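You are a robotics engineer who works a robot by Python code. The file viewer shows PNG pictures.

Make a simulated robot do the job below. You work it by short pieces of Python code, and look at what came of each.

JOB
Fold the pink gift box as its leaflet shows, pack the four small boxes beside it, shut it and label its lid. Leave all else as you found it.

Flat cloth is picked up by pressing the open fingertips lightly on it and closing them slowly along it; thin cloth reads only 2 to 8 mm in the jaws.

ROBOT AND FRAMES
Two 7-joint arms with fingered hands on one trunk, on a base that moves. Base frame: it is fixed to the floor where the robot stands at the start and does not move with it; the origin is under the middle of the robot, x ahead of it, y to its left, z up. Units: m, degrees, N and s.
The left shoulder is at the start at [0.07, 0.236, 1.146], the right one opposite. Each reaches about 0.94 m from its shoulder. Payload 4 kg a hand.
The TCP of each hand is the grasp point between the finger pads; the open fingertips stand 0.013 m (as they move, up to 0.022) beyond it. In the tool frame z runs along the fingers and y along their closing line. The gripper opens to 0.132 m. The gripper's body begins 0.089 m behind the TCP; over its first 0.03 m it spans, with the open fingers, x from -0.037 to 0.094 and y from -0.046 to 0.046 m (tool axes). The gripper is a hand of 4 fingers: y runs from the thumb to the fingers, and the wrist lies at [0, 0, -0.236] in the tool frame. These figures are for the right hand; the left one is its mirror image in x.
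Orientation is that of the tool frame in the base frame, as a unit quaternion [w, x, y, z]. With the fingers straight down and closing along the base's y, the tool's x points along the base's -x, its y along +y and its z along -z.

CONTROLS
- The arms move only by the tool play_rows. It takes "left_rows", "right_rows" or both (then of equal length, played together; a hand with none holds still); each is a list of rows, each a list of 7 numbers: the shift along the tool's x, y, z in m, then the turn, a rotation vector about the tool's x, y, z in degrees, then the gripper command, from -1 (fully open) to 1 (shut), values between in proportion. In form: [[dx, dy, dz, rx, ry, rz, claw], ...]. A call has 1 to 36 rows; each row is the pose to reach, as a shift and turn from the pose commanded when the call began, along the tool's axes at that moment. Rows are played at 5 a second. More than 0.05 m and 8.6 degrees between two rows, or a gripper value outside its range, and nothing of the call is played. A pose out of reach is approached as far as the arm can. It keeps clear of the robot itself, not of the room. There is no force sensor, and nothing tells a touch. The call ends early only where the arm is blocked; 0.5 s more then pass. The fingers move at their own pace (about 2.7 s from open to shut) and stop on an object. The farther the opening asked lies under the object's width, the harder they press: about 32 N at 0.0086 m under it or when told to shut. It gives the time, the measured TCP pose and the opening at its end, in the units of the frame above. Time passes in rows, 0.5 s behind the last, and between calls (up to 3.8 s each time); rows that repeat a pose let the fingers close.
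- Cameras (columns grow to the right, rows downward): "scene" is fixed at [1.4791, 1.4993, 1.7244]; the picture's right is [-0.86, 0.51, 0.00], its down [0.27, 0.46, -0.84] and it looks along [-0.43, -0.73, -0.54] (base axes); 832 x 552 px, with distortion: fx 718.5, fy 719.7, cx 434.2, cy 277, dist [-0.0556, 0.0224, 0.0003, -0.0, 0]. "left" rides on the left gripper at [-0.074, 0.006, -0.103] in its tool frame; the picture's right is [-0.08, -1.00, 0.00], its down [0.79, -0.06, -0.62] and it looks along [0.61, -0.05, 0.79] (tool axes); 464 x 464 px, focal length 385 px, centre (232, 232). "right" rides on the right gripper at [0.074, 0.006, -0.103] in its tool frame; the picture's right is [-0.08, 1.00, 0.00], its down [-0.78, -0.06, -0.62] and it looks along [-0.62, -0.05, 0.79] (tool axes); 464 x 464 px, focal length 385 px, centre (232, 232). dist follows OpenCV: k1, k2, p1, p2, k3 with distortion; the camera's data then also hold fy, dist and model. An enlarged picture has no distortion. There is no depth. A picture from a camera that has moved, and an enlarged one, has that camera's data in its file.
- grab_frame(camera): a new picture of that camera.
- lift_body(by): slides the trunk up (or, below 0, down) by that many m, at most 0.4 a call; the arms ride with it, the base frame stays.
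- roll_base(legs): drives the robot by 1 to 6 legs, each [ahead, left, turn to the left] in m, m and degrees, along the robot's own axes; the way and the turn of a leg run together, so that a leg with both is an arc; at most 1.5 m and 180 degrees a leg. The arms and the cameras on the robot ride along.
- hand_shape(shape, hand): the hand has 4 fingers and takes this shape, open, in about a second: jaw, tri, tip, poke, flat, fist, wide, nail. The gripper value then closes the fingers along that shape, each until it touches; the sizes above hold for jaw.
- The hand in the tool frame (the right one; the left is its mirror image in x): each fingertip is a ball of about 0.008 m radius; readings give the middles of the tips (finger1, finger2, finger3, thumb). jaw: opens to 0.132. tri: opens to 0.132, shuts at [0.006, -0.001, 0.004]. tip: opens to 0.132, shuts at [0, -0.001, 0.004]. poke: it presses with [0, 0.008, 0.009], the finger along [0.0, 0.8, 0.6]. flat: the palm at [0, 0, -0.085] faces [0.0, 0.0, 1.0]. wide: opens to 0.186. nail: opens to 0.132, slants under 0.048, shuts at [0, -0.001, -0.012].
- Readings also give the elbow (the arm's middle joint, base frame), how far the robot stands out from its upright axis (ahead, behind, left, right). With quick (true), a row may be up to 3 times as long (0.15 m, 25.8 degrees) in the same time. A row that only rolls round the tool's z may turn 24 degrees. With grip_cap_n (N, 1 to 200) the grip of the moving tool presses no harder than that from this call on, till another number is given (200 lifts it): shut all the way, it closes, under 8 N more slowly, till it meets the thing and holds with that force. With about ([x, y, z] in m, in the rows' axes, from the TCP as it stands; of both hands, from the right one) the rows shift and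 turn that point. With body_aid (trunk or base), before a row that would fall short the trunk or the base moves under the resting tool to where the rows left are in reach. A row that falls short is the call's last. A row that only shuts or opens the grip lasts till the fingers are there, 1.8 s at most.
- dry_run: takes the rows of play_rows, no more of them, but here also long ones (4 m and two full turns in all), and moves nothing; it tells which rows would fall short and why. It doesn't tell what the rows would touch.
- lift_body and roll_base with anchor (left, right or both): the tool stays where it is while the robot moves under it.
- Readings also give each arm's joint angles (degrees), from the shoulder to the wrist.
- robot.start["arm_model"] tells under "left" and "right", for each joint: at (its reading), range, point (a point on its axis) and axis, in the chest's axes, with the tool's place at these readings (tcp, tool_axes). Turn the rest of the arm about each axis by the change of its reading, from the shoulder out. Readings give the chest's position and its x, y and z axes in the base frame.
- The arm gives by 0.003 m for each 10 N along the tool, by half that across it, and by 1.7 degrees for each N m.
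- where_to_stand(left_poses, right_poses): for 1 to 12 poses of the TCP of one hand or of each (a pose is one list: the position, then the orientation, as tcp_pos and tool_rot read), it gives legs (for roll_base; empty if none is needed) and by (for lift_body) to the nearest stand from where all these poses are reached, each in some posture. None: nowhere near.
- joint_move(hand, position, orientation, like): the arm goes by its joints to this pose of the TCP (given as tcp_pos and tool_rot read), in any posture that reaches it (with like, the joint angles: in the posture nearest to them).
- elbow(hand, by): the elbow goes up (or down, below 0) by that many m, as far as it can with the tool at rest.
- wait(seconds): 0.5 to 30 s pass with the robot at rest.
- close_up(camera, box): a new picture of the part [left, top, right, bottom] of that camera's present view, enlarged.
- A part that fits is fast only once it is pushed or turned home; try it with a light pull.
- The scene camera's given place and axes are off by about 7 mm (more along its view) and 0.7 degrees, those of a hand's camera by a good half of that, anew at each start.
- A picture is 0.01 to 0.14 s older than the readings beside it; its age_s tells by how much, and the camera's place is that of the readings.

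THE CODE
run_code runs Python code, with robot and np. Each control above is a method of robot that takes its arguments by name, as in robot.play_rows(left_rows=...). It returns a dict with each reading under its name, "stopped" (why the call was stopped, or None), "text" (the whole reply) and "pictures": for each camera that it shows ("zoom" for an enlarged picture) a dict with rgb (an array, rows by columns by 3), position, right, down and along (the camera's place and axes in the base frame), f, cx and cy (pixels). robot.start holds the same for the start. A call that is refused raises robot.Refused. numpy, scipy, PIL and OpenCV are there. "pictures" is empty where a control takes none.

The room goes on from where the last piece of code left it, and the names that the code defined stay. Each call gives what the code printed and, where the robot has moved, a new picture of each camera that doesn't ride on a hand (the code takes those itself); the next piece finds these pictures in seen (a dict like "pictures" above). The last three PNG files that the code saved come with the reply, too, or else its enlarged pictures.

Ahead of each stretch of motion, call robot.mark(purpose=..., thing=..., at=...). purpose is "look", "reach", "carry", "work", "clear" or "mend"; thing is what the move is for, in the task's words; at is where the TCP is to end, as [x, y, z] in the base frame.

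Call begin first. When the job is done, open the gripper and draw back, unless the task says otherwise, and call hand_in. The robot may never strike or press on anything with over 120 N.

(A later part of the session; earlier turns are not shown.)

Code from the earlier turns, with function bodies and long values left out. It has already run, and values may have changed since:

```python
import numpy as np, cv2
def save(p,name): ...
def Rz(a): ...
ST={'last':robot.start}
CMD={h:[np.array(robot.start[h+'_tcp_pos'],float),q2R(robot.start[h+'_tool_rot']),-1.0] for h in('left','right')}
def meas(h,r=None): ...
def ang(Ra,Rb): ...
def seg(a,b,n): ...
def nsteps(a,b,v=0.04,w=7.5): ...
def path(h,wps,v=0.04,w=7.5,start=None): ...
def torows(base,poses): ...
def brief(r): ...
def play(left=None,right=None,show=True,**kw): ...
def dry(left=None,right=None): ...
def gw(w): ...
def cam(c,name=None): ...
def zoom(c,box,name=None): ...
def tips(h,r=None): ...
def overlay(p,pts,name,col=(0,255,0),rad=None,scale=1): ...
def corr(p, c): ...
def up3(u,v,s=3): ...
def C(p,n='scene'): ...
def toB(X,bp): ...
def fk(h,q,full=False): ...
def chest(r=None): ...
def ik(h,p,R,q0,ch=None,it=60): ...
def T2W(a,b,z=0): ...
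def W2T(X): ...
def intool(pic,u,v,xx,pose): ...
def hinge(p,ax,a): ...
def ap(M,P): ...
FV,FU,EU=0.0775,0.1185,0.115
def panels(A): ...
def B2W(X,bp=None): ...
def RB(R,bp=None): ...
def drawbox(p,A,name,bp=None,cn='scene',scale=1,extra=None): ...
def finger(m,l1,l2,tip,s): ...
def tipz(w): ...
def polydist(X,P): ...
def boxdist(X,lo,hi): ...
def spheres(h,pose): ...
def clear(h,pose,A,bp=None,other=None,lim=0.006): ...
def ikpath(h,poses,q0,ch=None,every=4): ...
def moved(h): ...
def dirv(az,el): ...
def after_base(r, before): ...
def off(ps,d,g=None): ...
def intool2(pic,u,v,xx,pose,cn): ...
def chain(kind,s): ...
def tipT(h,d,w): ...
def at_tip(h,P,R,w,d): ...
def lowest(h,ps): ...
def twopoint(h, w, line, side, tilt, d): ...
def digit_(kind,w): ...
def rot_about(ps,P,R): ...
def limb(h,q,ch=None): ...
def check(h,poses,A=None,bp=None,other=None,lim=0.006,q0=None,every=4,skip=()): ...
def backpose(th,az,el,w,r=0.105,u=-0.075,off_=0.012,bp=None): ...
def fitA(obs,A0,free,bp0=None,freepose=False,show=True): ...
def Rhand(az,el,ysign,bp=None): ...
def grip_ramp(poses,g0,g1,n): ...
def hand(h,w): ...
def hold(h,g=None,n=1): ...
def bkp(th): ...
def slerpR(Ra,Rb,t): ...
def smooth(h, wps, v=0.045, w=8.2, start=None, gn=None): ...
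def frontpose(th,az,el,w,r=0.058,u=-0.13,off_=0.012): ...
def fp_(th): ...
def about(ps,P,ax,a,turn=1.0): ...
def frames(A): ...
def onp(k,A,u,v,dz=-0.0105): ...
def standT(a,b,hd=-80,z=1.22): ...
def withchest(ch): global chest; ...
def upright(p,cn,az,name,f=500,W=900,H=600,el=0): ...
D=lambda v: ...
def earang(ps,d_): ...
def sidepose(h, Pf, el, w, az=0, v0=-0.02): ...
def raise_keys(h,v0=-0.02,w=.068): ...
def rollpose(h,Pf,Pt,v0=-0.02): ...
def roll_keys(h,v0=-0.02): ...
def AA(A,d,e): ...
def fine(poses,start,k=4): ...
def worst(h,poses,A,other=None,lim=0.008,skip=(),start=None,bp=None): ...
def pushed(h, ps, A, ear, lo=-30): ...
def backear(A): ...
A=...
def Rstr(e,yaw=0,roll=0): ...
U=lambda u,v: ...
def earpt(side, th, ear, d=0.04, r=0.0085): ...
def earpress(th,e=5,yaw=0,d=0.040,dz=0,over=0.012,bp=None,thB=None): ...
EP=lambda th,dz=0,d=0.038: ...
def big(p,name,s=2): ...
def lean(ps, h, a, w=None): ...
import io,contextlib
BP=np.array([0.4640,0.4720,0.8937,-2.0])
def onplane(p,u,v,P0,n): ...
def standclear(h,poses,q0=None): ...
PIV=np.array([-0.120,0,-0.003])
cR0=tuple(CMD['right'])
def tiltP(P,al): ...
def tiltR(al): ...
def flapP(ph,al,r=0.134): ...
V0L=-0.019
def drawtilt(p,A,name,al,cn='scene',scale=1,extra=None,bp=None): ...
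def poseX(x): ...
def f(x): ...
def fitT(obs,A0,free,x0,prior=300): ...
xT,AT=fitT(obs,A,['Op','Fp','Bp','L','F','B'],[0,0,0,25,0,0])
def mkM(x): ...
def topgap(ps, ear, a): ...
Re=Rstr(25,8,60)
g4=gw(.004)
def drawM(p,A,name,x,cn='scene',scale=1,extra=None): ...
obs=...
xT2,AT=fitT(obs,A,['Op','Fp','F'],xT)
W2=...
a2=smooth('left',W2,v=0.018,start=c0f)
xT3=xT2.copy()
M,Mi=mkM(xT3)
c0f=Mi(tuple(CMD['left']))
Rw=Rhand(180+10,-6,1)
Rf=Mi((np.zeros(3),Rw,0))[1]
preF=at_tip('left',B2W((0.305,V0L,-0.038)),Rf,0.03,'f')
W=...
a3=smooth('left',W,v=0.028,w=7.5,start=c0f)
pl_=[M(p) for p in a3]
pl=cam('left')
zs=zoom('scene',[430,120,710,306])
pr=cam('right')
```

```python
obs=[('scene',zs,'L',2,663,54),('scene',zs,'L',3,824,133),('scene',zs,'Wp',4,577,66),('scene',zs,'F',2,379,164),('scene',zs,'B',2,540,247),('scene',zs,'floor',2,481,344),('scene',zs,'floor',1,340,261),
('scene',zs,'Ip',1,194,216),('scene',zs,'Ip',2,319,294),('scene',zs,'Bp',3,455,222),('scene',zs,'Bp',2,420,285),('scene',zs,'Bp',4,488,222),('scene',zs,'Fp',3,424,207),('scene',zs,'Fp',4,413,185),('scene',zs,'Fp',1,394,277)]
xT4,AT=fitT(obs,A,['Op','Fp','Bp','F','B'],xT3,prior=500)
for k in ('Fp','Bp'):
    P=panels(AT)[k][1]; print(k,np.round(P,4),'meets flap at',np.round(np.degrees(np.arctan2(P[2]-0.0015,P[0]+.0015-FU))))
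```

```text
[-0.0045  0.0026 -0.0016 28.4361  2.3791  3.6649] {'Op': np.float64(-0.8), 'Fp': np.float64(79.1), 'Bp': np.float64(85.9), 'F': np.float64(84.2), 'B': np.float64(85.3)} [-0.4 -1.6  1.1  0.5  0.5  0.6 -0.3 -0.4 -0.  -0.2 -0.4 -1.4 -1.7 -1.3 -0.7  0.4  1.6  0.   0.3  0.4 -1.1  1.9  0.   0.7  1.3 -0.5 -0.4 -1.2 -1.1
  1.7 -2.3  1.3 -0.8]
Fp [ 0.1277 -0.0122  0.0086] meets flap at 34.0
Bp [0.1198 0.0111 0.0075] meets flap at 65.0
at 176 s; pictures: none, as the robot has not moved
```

```python
edge=B2W(PIV+[-0.003,0.002,0]); BPold=BP.copy(); PIVW=B2W(PIV+[-0.001,0,0])
yaw=1.0; BP=np.array([edge[0]+0.120*np.cos(np.radians(yaw)),edge[1]+0.120*np.sin(np.radians(yaw)),0.8937,yaw]); print(BP)
A.update(F=84.5,B=85.3,Fp=80,Bp=86,Op=0)
cR2=off(tuple(CMD['right']),(0,0,0.005)); AL=28.4
def lowR(al):
    f=(AL-al)/AL; p=about(cR2,toB(PIVW,BP),(0,1,0),AL-al,turn=33/AL)
    return (p[0]+[0,0,-0.005],Rz(1.5*f)@p[1],p[2])
KS=[(28.4,-15,.150,.03,-6,-8),(28.4,-9,.130,.03,-6,-8),(25,3,.122,.035,-6,-7),(19,17,.118,.042,-5,-6),(12.5,32,.118,.05,-4,-5),(6,47,.122,.058,-3,-3),(1,61,.128,.064,-2,-1),(0,75,.132,.066,-2,0)]
KL=[sidepose('left',flapP(ph,al,r_),el,w,az,V0L) for al,ph,r_,w,el,az in KS]
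with contextlib.redirect_stdout(io.StringIO()): K=roll_keys('left',V0L)
KL+=[lean(K[0][0],'left',3),lean(K[1][0],'left',7)]; ALs=[k[0] for k in KS]+[0,0]
pl_=[];pr_=[];cur=tuple(CMD['left']);ca=AL
for k,al,n in zip(KL,ALs,(2,1,2,2,2,2,2,3,4,3)):
    pl_+=seg(cur,k,n); pr_+=[lowR(ca+(al-ca)*(i+1)/n) for i in range(n)]; cur=k; ca=al
for k,ks in zip(KL,KS):
    al=ks[0]; M,Mi=mkM(np.array([0,0,0,al,0,0])); f=Mi(k)
    print(al,ks[1],np.round(toB(k[0],BP),3),[c for c in clear('left',f,dict(A,Op=max(ks[1]+4.5,0)),lim=0.012) if 'table' not in c])
print(standclear('left',pl_),np.round(toB(pr_[-1][0],BP),4),np.round(toB(cR0[0],BP),4),ang(pr_[-1][1],cR0[1]),clear('right',pr_[-1],A,lim=0.012)[-3:])
dry(left=pl_,right=pr_)
```

```text
[0.4611 0.4804 0.8937 1.    ]
28.4 -15 [ 0.242 -0.018  0.124] []
28.4 -9 [ 0.219 -0.018  0.133] ['f1/Ip 6', 'f1tip/Ip 10', 'f2/Ip 8', 'f2tip/Ip 11', 'f3/Ip 9']
25 3 [ 0.211 -0.018  0.132] ['f1/Ip -3', 'f1tip/Ip 0', 'f2/Ip -1', 'f2tip/Ip 2', 'f3/Ip 0', 'f3tip/Ip 3']
19 17 [ 0.208 -0.018  0.117] ['f1/Ip 1', 'f1tip/Ip 1', 'f2/Ip 2', 'f2tip/Ip 3', 'f3/Ip 4', 'f3tip/Ip 4']
12.5 32 [ 0.204 -0.018  0.1  ] ['f1/Ip 5', 'f1tip/Ip 1', 'f2/Ip 7', 'f2tip/Ip 2', 'f3/Ip 8', 'f3tip/Ip 4']
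6 47 [ 0.197 -0.019  0.084] ['f1/Ip 10', 'f1tip/Ip 1', 'f2/Ip 11', 'f2tip/Ip 3', 'f3/Ip 12', 'f3tip/Ip 4']
1 61 [ 0.185 -0.019  0.076] ['f1tip/Ip 2', 'f2tip/Ip 3', 'f3tip/Ip 3']
0 75 [ 0.159 -0.019  0.085] ['f1tip/Ip 3', 'f2tip/Ip 3', 'f3tip/Ip 3']
(np.float64(0.12), np.float64(0.024)) [-0.1166 -0.022   0.0328] [-0.1138 -0.0232  0.0343] 3.2955171894697908 ['f3/Im 10', 'f3tip/Im -3', 'thtip/Im 9']
every row is in reach
left fingertips at the last pose, as now bent (base frame): [[0.562, 0.486, 1.006], [0.56, 0.463, 1.004], [0.558, 0.44, 1.003], [0.584, 0.463, 0.963]]
right fingertips at the last pose, as now bent (base frame): [[0.357, 0.479, 0.93], [0.357, 0.457, 0.923], [0.358, 0.435, 0.916], [0.337, 0.456, 0.925]]
at 176 s; pictures: scene
```

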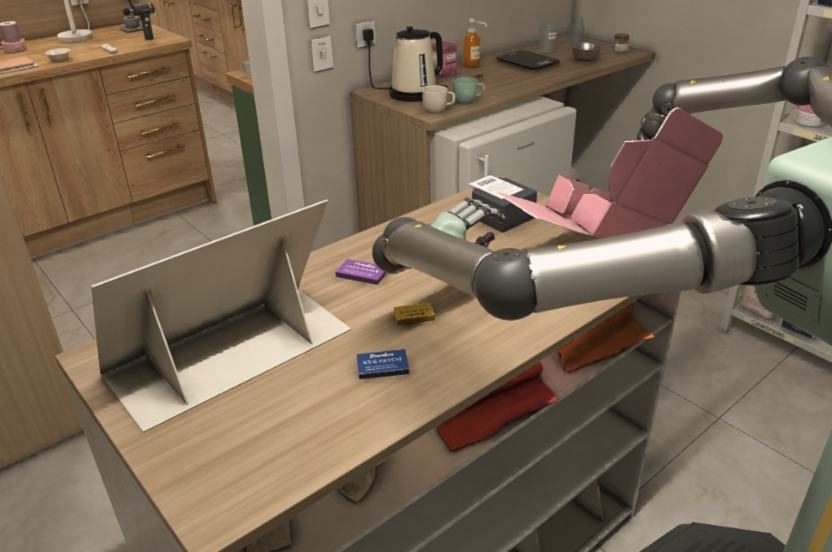

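```python
robot.mark(purpose='work',thing='far side wall of the pink gift box',at=[float(x) for x in pl_[12][0]])
r=play(left=pl_[:13],right=pr_[:13])
pl=cam('left'); zs=zoom('scene',[430,120,710,306]); pr=cam('right')
At=dict(A,Op=55,Sp=12,Ip=12,Fp=88,Bp=88)
drawbox(pl,At,'l.png',cn='left',scale=2,extra=tips('left')); drawbox(zs,At,'s.png',extra=tips('left')); big(pr,'r.png')
print(np.round([toB(t,BP) for t in tips('left')],4)); print(np.round([toB(t,BP) for t in tips('right')],4))
```

```text
t=179.2 stopped=None
 left p=[0.647  0.4659 0.9692] err=[ 0.7  1.2 -0.4] 0.3deg w=0.0640 j=[62.1, 54.2, -79.9, 68.6, -28.8, 73.8, 42.2] el=[0.927, 0.7976, 1.1265]
 right p=[0.3458 0.454  0.9321] err=[ 1.6 -2.3  5.6] 0.4deg w=0.0114 j=[107.3, 0.6, -134.6, 56.9, -72.5, 53.6, 53.7] el=[0.2151, 0.6279, 1.311]
[[ 0.1786  0.0053  0.119 ]
 [ 0.179  -0.0187  0.1141]
 [ 0.1803 -0.0407  0.1154]
 [ 0.1821 -0.0181  0.0348]]
[[-0.1085 -0.0017  0.0428]
 [-0.1058 -0.0242  0.0365]
 [-0.1041 -0.046   0.0288]
 [-0.1283 -0.0227  0.0346]]
at 179 s; pictures: scene, l.png, s.png, r.png
```

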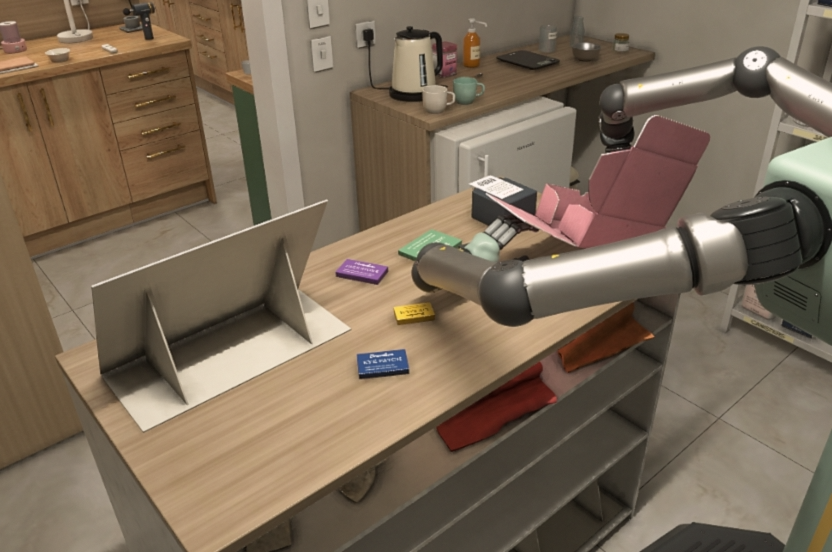

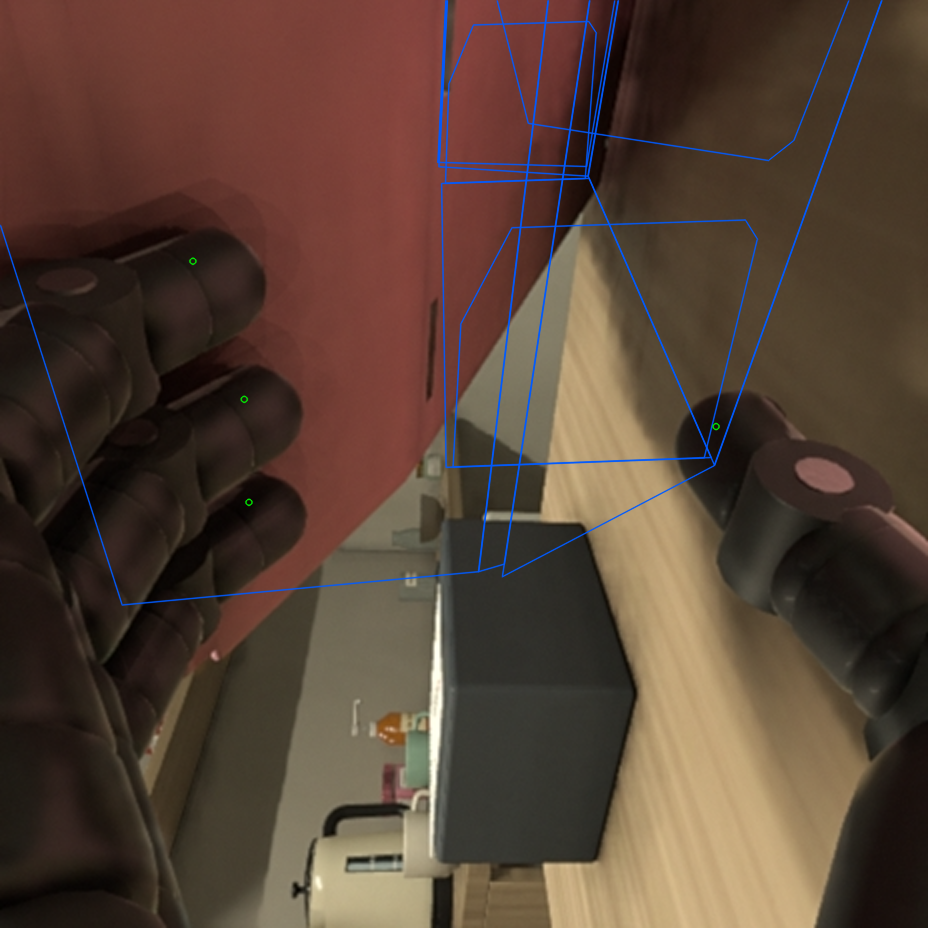

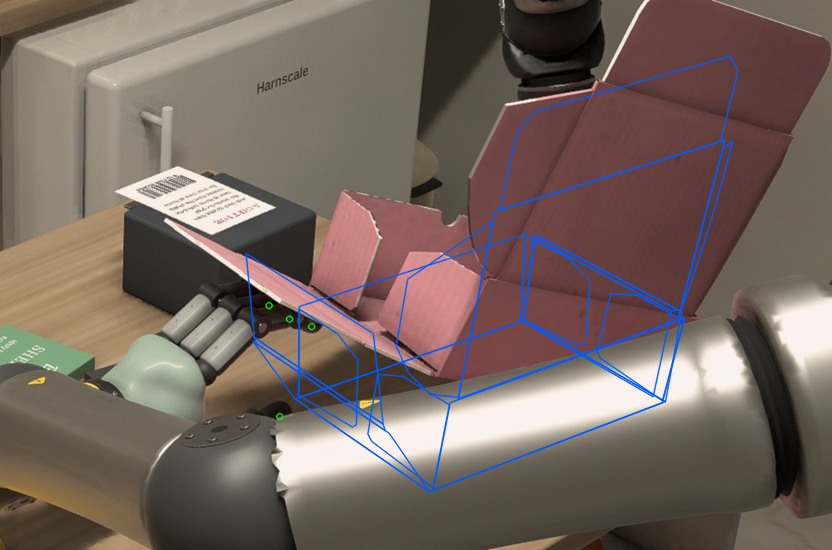

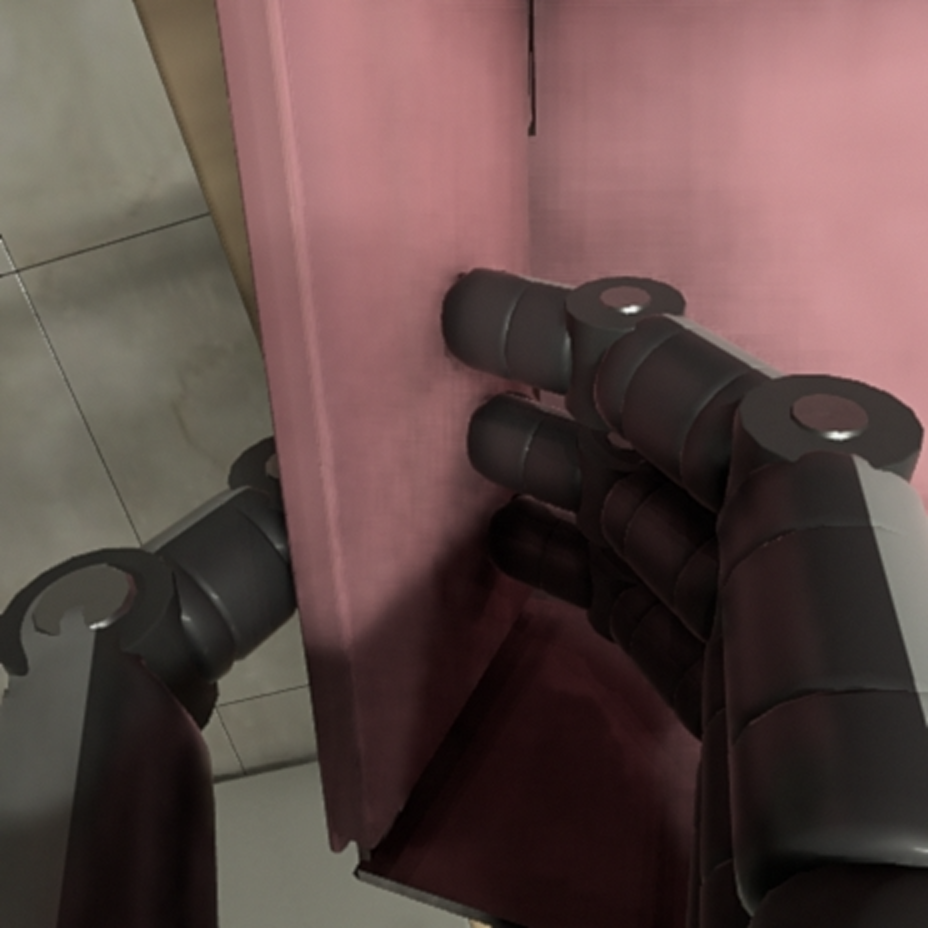

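```python
obs=[('scene',zs,'L',2,596,83),('scene',zs,'L',3,793,137),('scene',zs,'Wp',4,507,105),('scene',zs,'F',2,343,191),('scene',zs,'B',2,488,279),('scene',zs,'floor',2,438,375),('scene',zs,'floor',1,311,285),
('scene',zs,'Ip',1,166,220),('scene',zs,'Ip',2,280,300),('scene',zs,'Op',2,358,341),('scene',zs,'Bp',3,409,253),('scene',zs,'Bp',2,380,325),('scene',zs,'Bp',4,441,253),('scene',zs,'Fp',3,381,236),('scene',zs,'Fp',1,355,308)]
xT5,AT=fitT(obs,A,['Op','Ip','Fp','Bp','F','B'],[0.01,0,0,20,0,0],prior=100)
M,Mi=mkM(xT5); print('left tips flat',np.round([toB(Mi((t,np.eye(3),0))[0],BP) for t in tips('left')],3))
print(clear('right',Mi((*meas('right'),gw(.007))),AT,lim=0.008))
cR=tuple(CMD['right']); pc=toB((tips('right')[1]+tips('right')[3])/2,BP)
for dl in (0,-8,-14):
    P=[lean(about(cR,pc,(0,1,0),a),'right',dl*a/24) for a in (6,12,18,24)]
    q=ST['last']['right_joint angles']
    for p in P: q,e,pts=ik('right',p[0],p[1],q)
    print(dl,np.round(q),round(e,4),[c for c in clear('right',P[-1],A,lim=0.01) if 'tip' not in c]); dry(right=P)
```

```text
[ 0.0077  0.0013 -0.0052 22.6819 -0.9894 -4.0536] {'Op': np.float64(9.6), 'Ip': np.float64(3.1), 'Fp': np.float64(77.8), 'Bp': np.float64(85.9), 'F': np.float64(83.4), 'B': np.float64(86.4)} [ 0.2 -1.8  0.6  1.2 -2.3  0.1  0.7 -0.5 -0.2 -0.1 -1.6 -0.3 -1.6  1.3  0.6 -0.1 -0.4  0.2  3.9  2.3  1.2  1.1 -0.6 -4.  -0.6  1.3  0.7 -0.6 -0.6
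  0.1  0.8  0.1 -0.5]
left tips flat [[ 0.197  0.024  0.002]
 [ 0.197  0.    -0.003]
 [ 0.2   -0.022 -0.002]
 [ 0.169  0.    -0.077]]
['th/Fm -2', 'thtip/Fm -6', 'th/Om -5', 'thtip/Om -7', 'th/Sm -4', 'f3tip/Im 7', 'th/Im 1', 'thtip/Im -3']
0 [ 109.  -11. -142.   59.  -78.   48.   63.] 0.0353 ['f3/F 6', 'f3/Fm 10', 'th/Om 8', 'th/Sm 8', 'f3/Im 7']
right hand would fall short: row 3, 4 (row 3: joint 3, 5 at its end (1 is at the shoulder); short by 0.001 m and 7.0 degrees; the last pose is in reach with the trunk moved by 0.1 m; with body_aid the robot looks for a place from which the rows are in reach)
right fingertips at the last pose, as now bent (base frame): [[0.353, 0.478, 0.929], [0.352, 0.456, 0.921], [0.351, 0.434, 0.914], [0.33, 0.457, 0.929]]
-8 [ 109.  -15. -144.   57.  -79.   46.   62.] 0.0081 ['th/Om 8', 'th/Sm 8', 'f3/Im 8']
every row is in reach
right fingertips at the last pose, as now bent (base frame): [[0.351, 0.479, 0.926], [0.352, 0.457, 0.922], [0.352, 0.434, 0.917], [0.33, 0.457, 0.929]]
-14 [ 109.  -12. -138.   62.  -79.   37.   66.] 0.0 ['th/Om 7', 'th/Sm 8', 'f3/Im 10']
every row is in reach
right fingertips at the last pose, as now bent (base frame): [[0.35, 0.48, 0.924], [0.352, 0.457, 0.922], [0.353, 0.434, 0.919], [0.33, 0.457, 0.929]]
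at 179 s; pictures: scene
```

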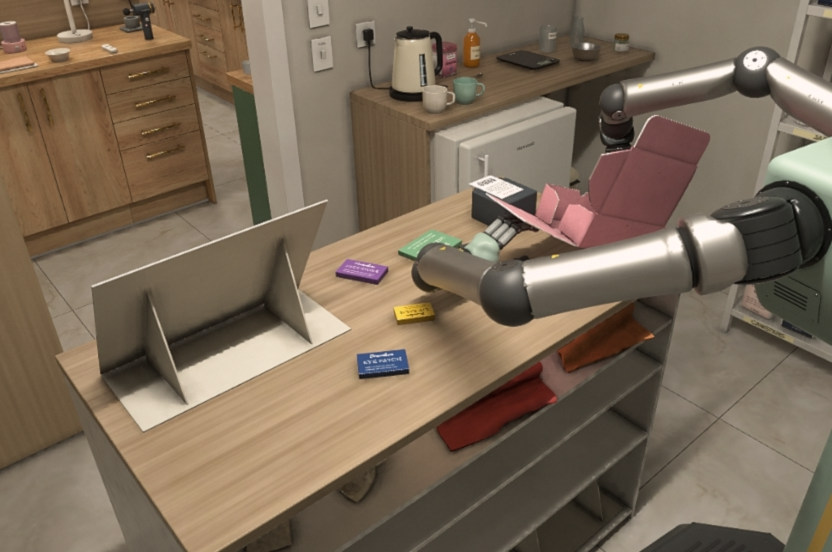

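```python
als=[21,18.5,15.5,12.5,9.5,6.5,3.5,1,0]; rots=[2,5,8.5,12,15.5,19,22.5,25.5,27]
pr_=[lean(about(cR,pc,(0,1,0),a),'right',-13*a/27) for a in rots]
phs=np.interp(als,[0,5,11,17,22.7],[62,50,36,19,0]); rs=np.interp(als,[0,5,11,17,22.7],[.128,.126,.121,.108,.080])
pl_=[sidepose('left',np.array(flapP(ph,al,r_))+[0.008*al/22.7,0],-2,0.064,-1,V0L-0.012*(1-al/22.7)) for al,ph,r_ in zip(als,phs,rs)]
print([np.round(toB(p[0],BP),3).tolist() for p in pl_],np.round(toB(CMD['left'][0],BP),3))
rr=dry(left=pl_,right=pr_)
if 'every row' in rr['text']:
    robot.mark(purpose='work',thing='far side wall of the pink gift box',at=[float(x) for x in pl_[-1][0]])
    r=play(left=pl_,right=pr_)
    pl=cam('left'); zs=zoom('scene',[430,120,710,306]); pr=cam('right')
    drawbox(pl,At,'l.png',cn='left',scale=2,extra=tips('left')); drawbox(zs,At,'s.png',extra=tips('left')); big(pr,'r.png')
    print(np.round([toB(t,BP) for t in tips('left')],4)); print(np.round([toB(t,BP) for t in tips('right')],4))
```

```text
[[0.195, -0.02, 0.084], [0.203, -0.021, 0.088], [0.208, -0.023, 0.092], [0.208, -0.024, 0.092], [0.205, -0.026, 0.09], [0.201, -0.027, 0.085], [0.194, -0.029, 0.08], [0.188, -0.03, 0.074], [0.185, -0.031, 0.072]] [ 0.185 -0.019  0.076]
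every row is in reach
left fingertips at the last pose, as now bent (base frame): [[0.64, 0.475, 1.009], [0.641, 0.452, 1.004], [0.642, 0.429, 1.005], [0.645, 0.452, 0.924]]
right fingertips at the last pose, as now bent (base frame): [[0.35, 0.48, 0.924], [0.352, 0.457, 0.921], [0.352, 0.434, 0.919], [0.33, 0.457, 0.93]]
t=181.5 stopped=None
 left p=[0.6496 0.4525 0.9644] err=[ 3.  -0.2 -1. ] 0.4deg w=0.0640 j=[63.8, 51.7, -81.8, 64.3, -28.9, 75.6, 41.7] el=[0.9166, 0.7821, 1.124]
 right p=[0.3469 0.4575 0.9309] err=[3.8 0.1 3.8] 1.0deg w=0.0130 j=[109.5, -16.1, -143.0, 58.2, -79.9, 42.7, 63.7] el=[0.3087, 0.6525, 1.3141]
[[ 0.1802 -0.0081  0.112 ]
 [ 0.1814 -0.032   0.1093]
 [ 0.1827 -0.054   0.1107]
 [ 0.1854 -0.0315  0.029 ]]
[[-0.1043  0.0018  0.032 ]
 [-0.1061 -0.0204  0.029 ]
 [-0.1073 -0.0437  0.0271]
 [-0.1273 -0.0205  0.0396]]
at 181 s; pictures: scene, l.png, s.png, r.png
```

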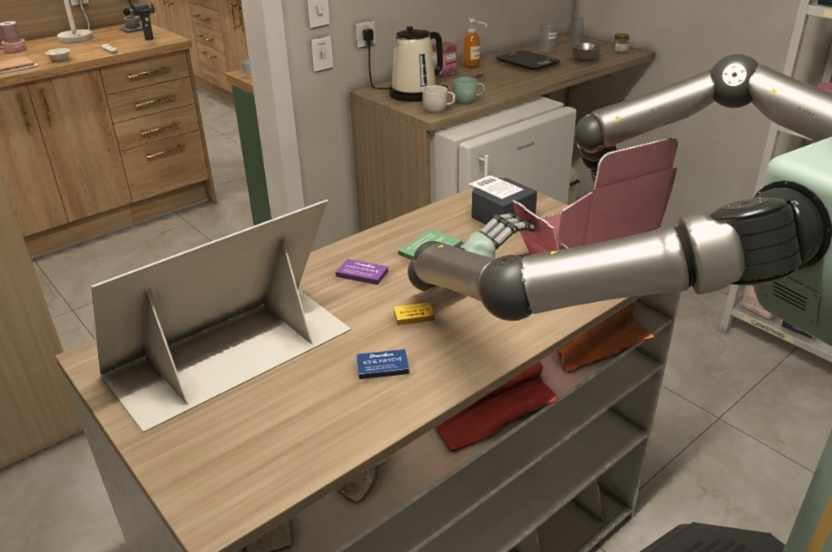

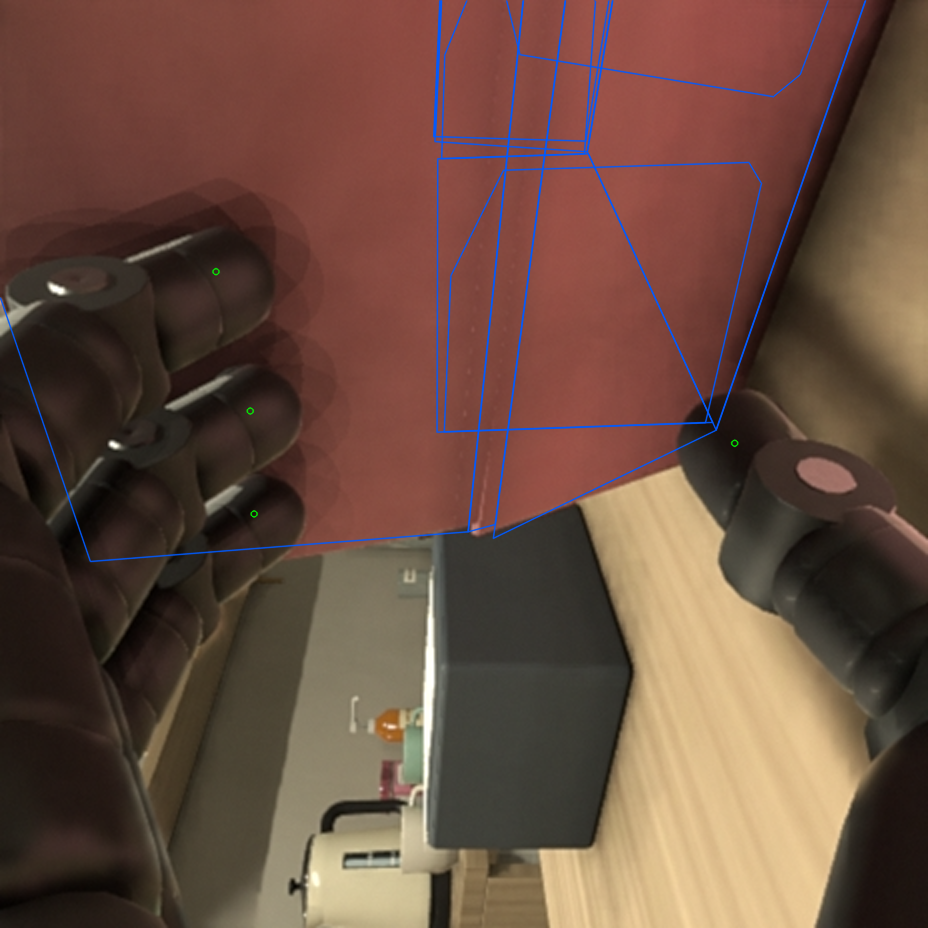

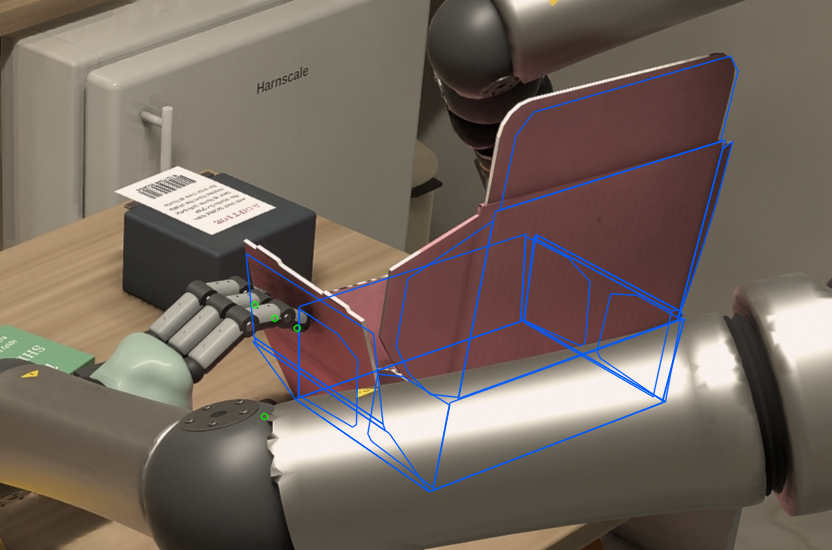

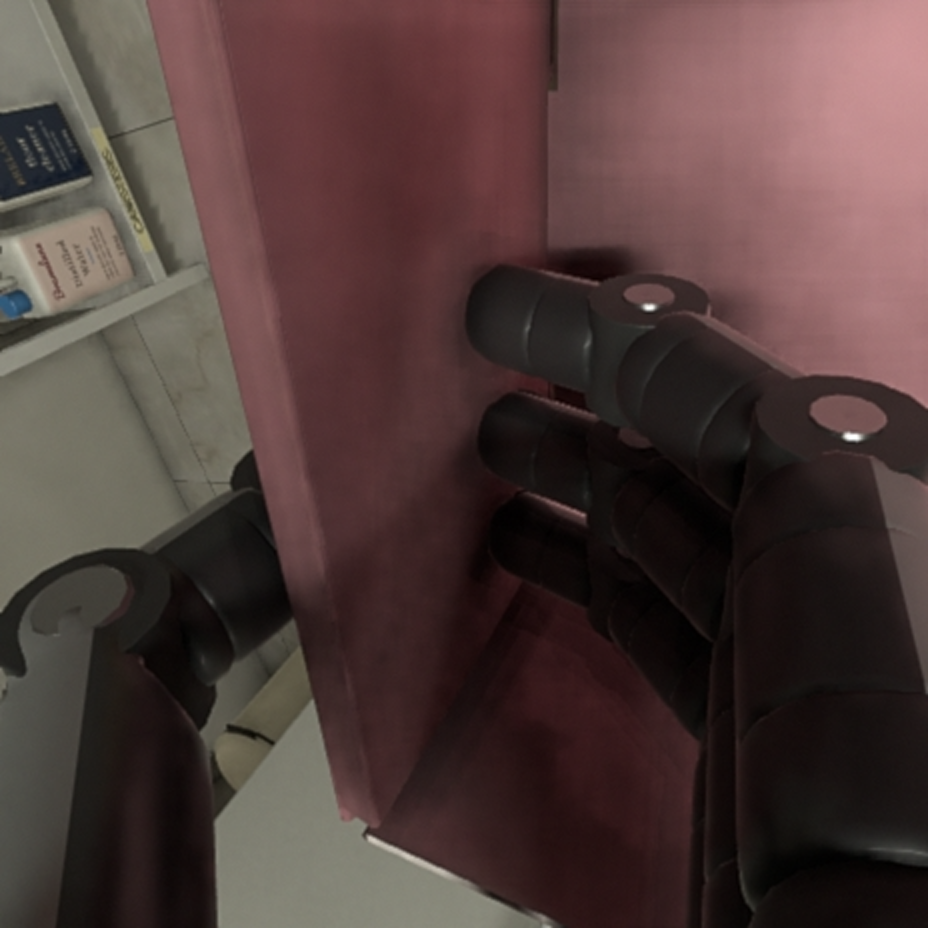

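```python
obs=[('scene',zs,'L',2,479,208),('scene',zs,'L',3,722,141),('scene',zs,'Wp',4,391,272),('scene',zs,'Wm',4,730,143),('scene',zs,'B',3,683,316),('scene',zs,'floor',1,296,398),
('scene',zs,'Ip',1,247,241),('scene',zs,'Ip',2,363,320),('left',pl,'Op',1,*U(478,533))]
xT6,AT=fitT(obs,dict(A,Op=55,Sp=8,Ip=8),['Op','Ip','B'],[0.0,0,0,0,0,0],prior=100)
A6,bp6=fitA(obs,dict(A,Op=55,Sp=8,Ip=8),['Op','Ip','B'],freepose=True)
drawbox(pl,A6,'l.png',bp=bp6,cn='left',scale=2,extra=tips('left')); drawbox(zs,A6,'s.png',bp=bp6,extra=tips('left'))
print(np.round([toB(t,bp6) for t in tips('left')],4)); print(np.round([toB(t,bp6) for t in tips('right')],4))
```

```text
[-0.0025  0.0019 -0.0015 -0.2351  1.1039 -2.5249] {'Op': np.float64(62.3), 'Ip': np.float64(5.8), 'B': np.float64(85.0)} [ 0.5 -0.7 -1.6 -1.1 -0.3  0.7  2.  -0.9  0.1  2.1 -1.8 -1.4 -1.   0.8  1.2 -0.5  1.  -0.9 -0.2  0.2 -0.1]
{'Op': 59.7, 'Ip': 9.8, 'B': 86.3} [ 0.4606  0.4787  0.8937 -1.4703] res mm [ 0.9 -1.4 -1.6 -0.8 -0.2 -0.   2.  -0.1  0.   3.1 -2.1 -3.7 -0.6  0.8  2.2  2.4 -1.9  0.6]
[[ 0.1809  0.0014  0.112 ]
 [ 0.1831 -0.0225  0.1093]
 [ 0.1854 -0.0444  0.1107]
 [ 0.1871 -0.0218  0.029 ]]
[[-0.1038 -0.001   0.032 ]
 [-0.1046 -0.0232  0.029 ]
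 [-0.1048 -0.0466  0.0271]
 [-0.1258 -0.0242  0.0396]]
at 181 s; pictures: l.png, s.png
```

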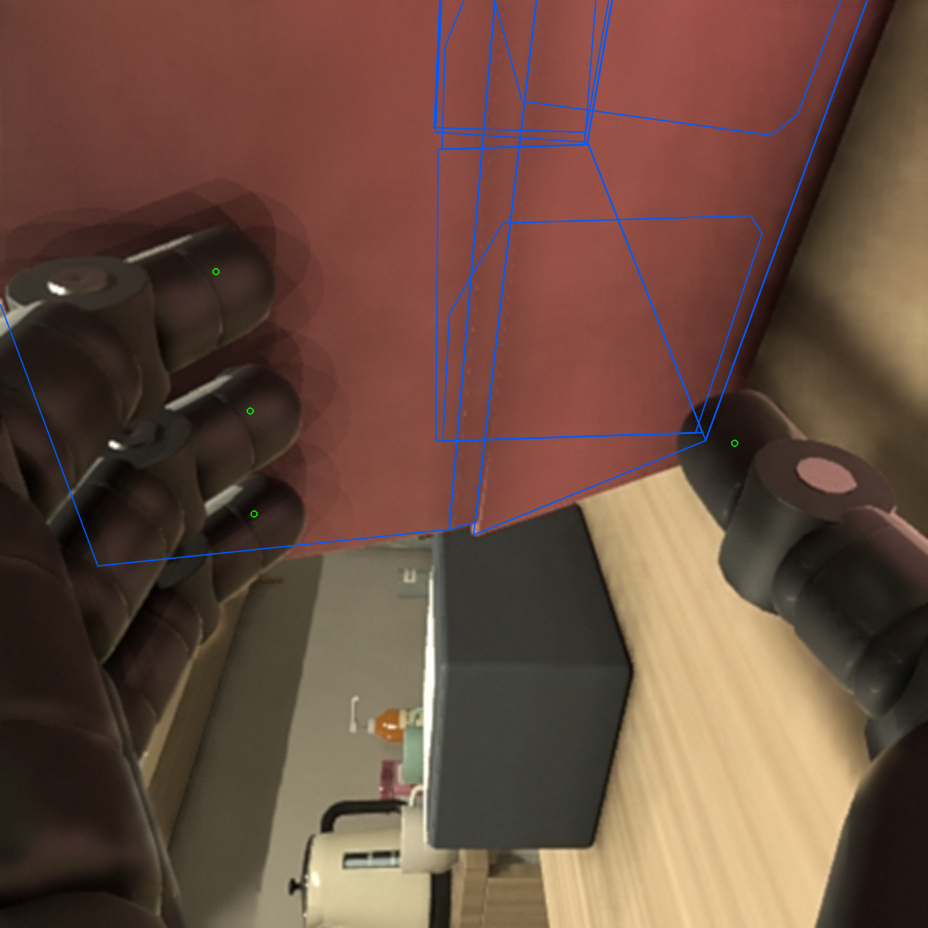

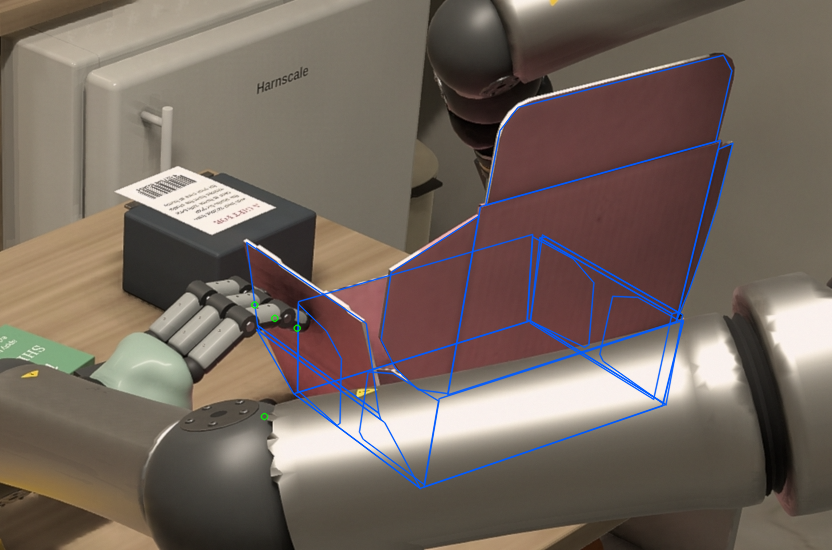

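```python
BP=np.array([0.4610,0.4787,0.8937,-1.5]); A.update(F=84.5,B=86,Op=90,Fp=90,Bp=90); V0L=-0.019
with contextlib.redirect_stdout(io.StringIO()): K=roll_keys('left',V0L)
sh=D((-0.003,0,0))
KLr=[off(lean(k[0],'left',l),sh) for k,l in zip(K,(3,7,10,10,10,10,10))]
k75=off(sidepose('left',flapP(76,0,.133),-4,.068,0,V0L),sh)
pl_=smooth('left',[k75]+KLr[:4],v=0.011,w=4.5)
print(len(pl_),worst('left',pl_,dict(A,Sp=40,Ip=40),other=tuple(CMD['right']),lim=0.01,skip=('/Ip','/Sp','/Op')),standclear('left',pl_))
rr=dry(left=pl_)
if 'every row' in rr['text']:
    robot.mark(purpose='work',thing='far inner wall of the pink gift box',at=[float(x) for x in pl_[-1][0]])
    r=play(left=pl_)
    pl=cam('left'); zs=zoom('scene',[430,120,710,306])
    At=dict(A,Sp=45,Ip=50)
    drawbox(pl,At,'l.png',cn='left',scale=2,extra=tips('left')); drawbox(zs,At,'s.png',extra=tips('left'))
    print(np.round([toB(t,BP) for t in tips('left')],4))
```

```text
17 {'thtip/Fp': (5.0, 6.0)} (np.float64(0.149), np.float64(0.025))
every row is in reach
left fingertips at the last pose, as now bent (base frame): [[0.519, 0.481, 0.986], [0.52, 0.458, 0.982], [0.516, 0.435, 0.979], [0.59, 0.456, 0.942]]
t=185.4 stopped=None
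 left p=[0.5554 0.4555 0.9666] err=[ 0.5 -0.9 -0.3] 0.2deg w=0.0650 j=[106.1, 28.8, -117.1, 74.4, -58.8, 47.0, 47.1] el=[0.8091, 0.6849, 1.3024]
 right p=[0.3467 0.4575 0.9308] err=[3.6 0.1 3.7] 1.3deg w=0.0130 j=[109.8, -16.0, -142.6, 58.4, -80.0, 42.6, 63.9] el=[0.3114, 0.6528, 1.3143]
[[ 0.0586  0.0032  0.0925]
 [ 0.0564 -0.0198  0.0894]
 [ 0.0554 -0.0422  0.0859]
 [ 0.1303 -0.0197  0.0488]]
at 185 s; pictures: scene, l.png, s.png
```

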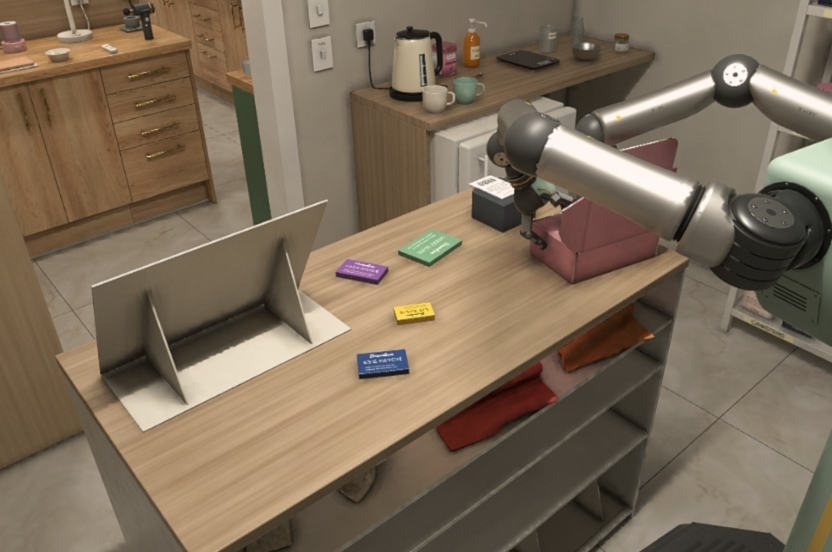

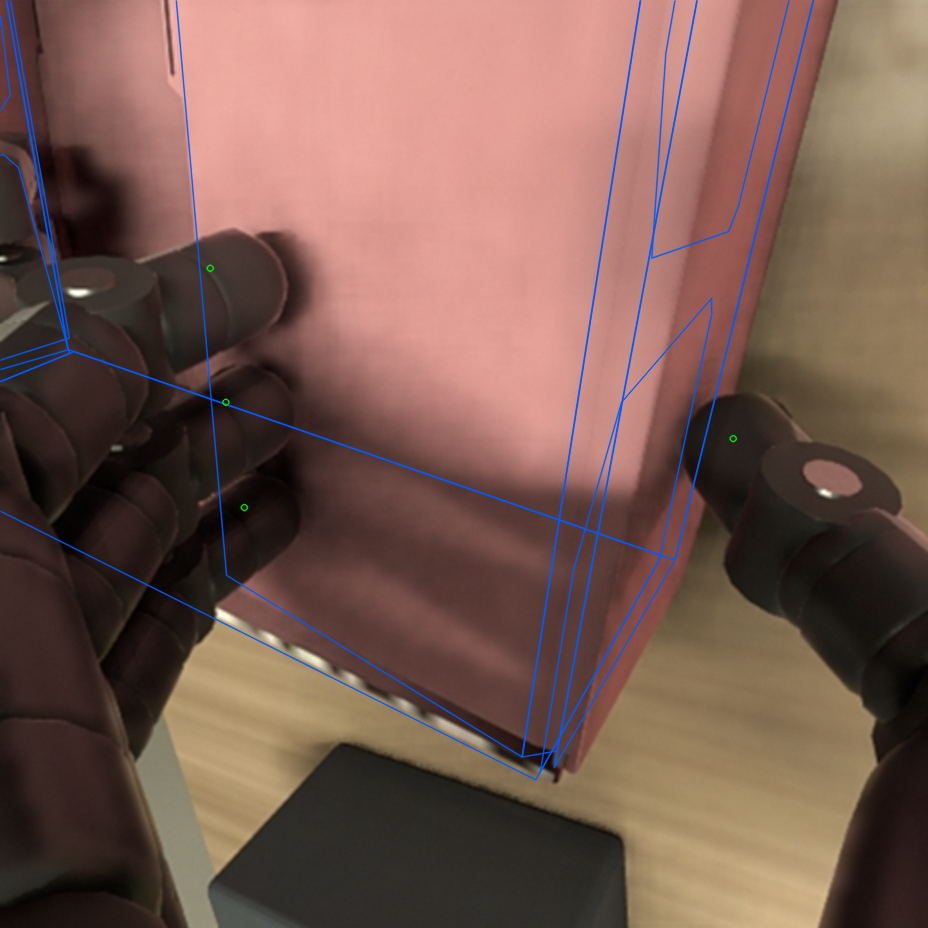

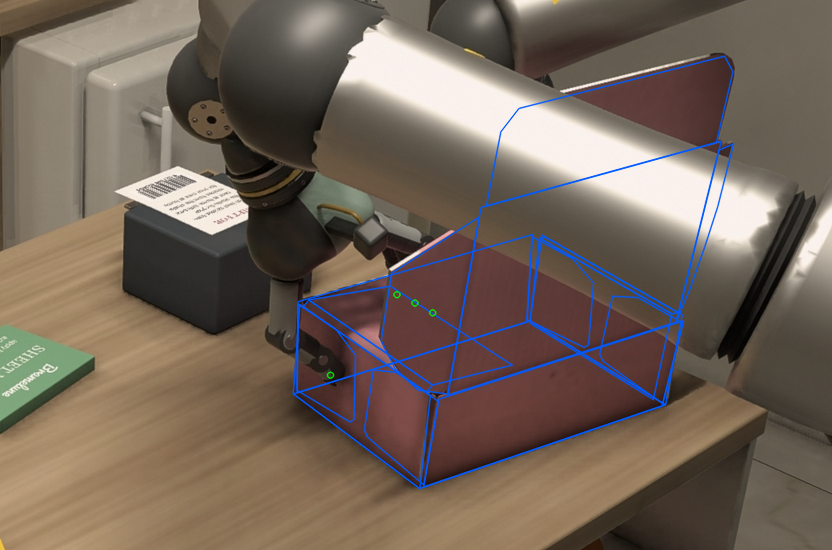

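```python
LK=lambda Pf,Pt:off(lean(rollpose('left',Pf,np.array(Pt),V0L)[0],'left',10),D((-0.0015,0,0)))
keys=[KLr[4],LK((0.071,0.047),(0.131,0.039)),LK((0.083,0.0355),(0.130,0.034)),LK((0.095,0.0365),(0.129,0.034)),LK((0.1045,0.0385),(0.127,0.035))]
pl_=smooth('left',keys[:3],v=0.006,w=4); pl_+=smooth('left',keys[3:],v=0.003,w=2,start=pl_[-1]); pl_+=[pl_[-1]]*2
print(len(pl_),[round((1-p[2])*.066,3) for p in pl_],worst('left',pl_,dict(A,Sp=40,Ip=40),other=tuple(CMD['right']),lim=0.01,skip=('/Ip','/Sp','/Op','tip/')))
rr=dry(left=pl_)
if 'every row' in rr['text']:
    robot.mark(purpose='work',thing='far inner wall of the pink gift box',at=[float(x) for x in pl_[-1][0]])
    r=play(left=pl_); print(r['left_fingertips'])
    pl=cam('left'); zs=zoom('scene',[480,170,700,316])
    big(pl,'l.png'); save(zs,'s.png')
    print(np.round([toB(t,BP) for t in tips('left')],4))
```

```text
15 [0.062, 0.059, 0.056, 0.052, 0.048, 0.044, 0.037, 0.03, 0.024, 0.018, 0.014, 0.009, 0.005, 0.005, 0.005] {}
left hand would fall short: row 7, 8, 9, 10 (row 7: the arm would meet the other arm; short by 0.005 m and 3.0 degrees; another posture of the arm reaches the last pose; with body_aid the robot looks for a place from which the rows are in reach)
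left fingertips at the last pose, as now bent (base frame): [[0.535, 0.48, 0.94], [0.534, 0.457, 0.937], [0.533, 0.435, 0.933], [0.616, 0.455, 0.926]]
at 185 s; pictures: scene
```

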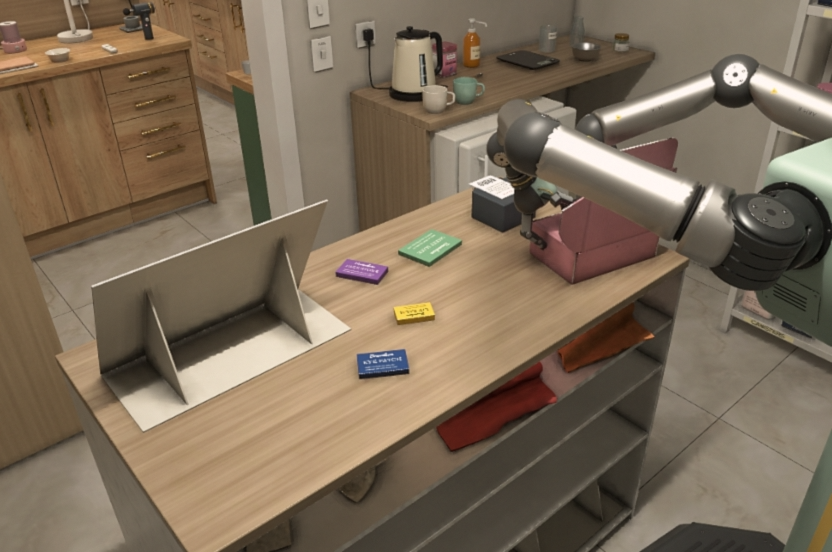

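```python
cR=tuple(CMD['right'])
def wallpose(h,z,w,ln,el=-90,v0=-0.02,du=0):
    s=-1 if h=='right' else 1
    return lean((B2W((s*(0.1153+du),v0,z)),Rhand(0 if h=='right' else 180,el,1),gw(w)),h,ln)
r1=(cR[0]+[0,0,0.004],cR[1],gw(.012)); r2=wallpose('right',0.042,0.03,12,-100); r3=wallpose('right',0.05,0.034,15,-90)
pr_=[r1]+smooth('right',[r2,r3],v=0.006,w=6,start=r1)
print(len(pr_),worst('right',pr_,dict(A,Sp=40,Ip=40),lim=0.008,skip=('tip/',)))
rr=dry(right=pr_)
if 'every row' in rr['text']:
    robot.mark(purpose='clear',thing='near side wall of the pink gift box',at=[float(x) for x in pr_[-1][0]])
    r=play(right=pr_)
    pl=cam('left'); zs=zoom('scene',[430,120,710,306]); pr=cam('right')
    big(pl,'l.png'); drawbox(zs,At,'s.png'); big(pr,'r.png')
```

```text
6 {'th/Om': (4.0, -0.8), 'th/Sm': (4.0, -0.8)}
every row is in reach
right fingertips at the last pose, as now bent (base frame): [[0.357, 0.483, 0.947], [0.358, 0.46, 0.941], [0.357, 0.438, 0.935], [0.334, 0.461, 0.941]]
t=187.8 stopped=None
 left p=[0.5549 0.4539 0.9661] err=[-0.  -2.5 -0.8] 0.0deg w=0.0651 j=[106.1, 29.0, -117.0, 74.5, -58.8, 47.0, 47.0] el=[0.8123, 0.6857, 1.2998]
 right p=[0.3458 0.4608 0.9419] err=[ 0.6  0.4 -1.6] 0.2deg w=0.0338 j=[110.5, 5.5, -129.2, 66.2, -71.6, 46.2, 60.3] el=[0.1882, 0.6347, 1.3275]
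at 188 s; pictures: scene, l.png, s.png, r.png
```

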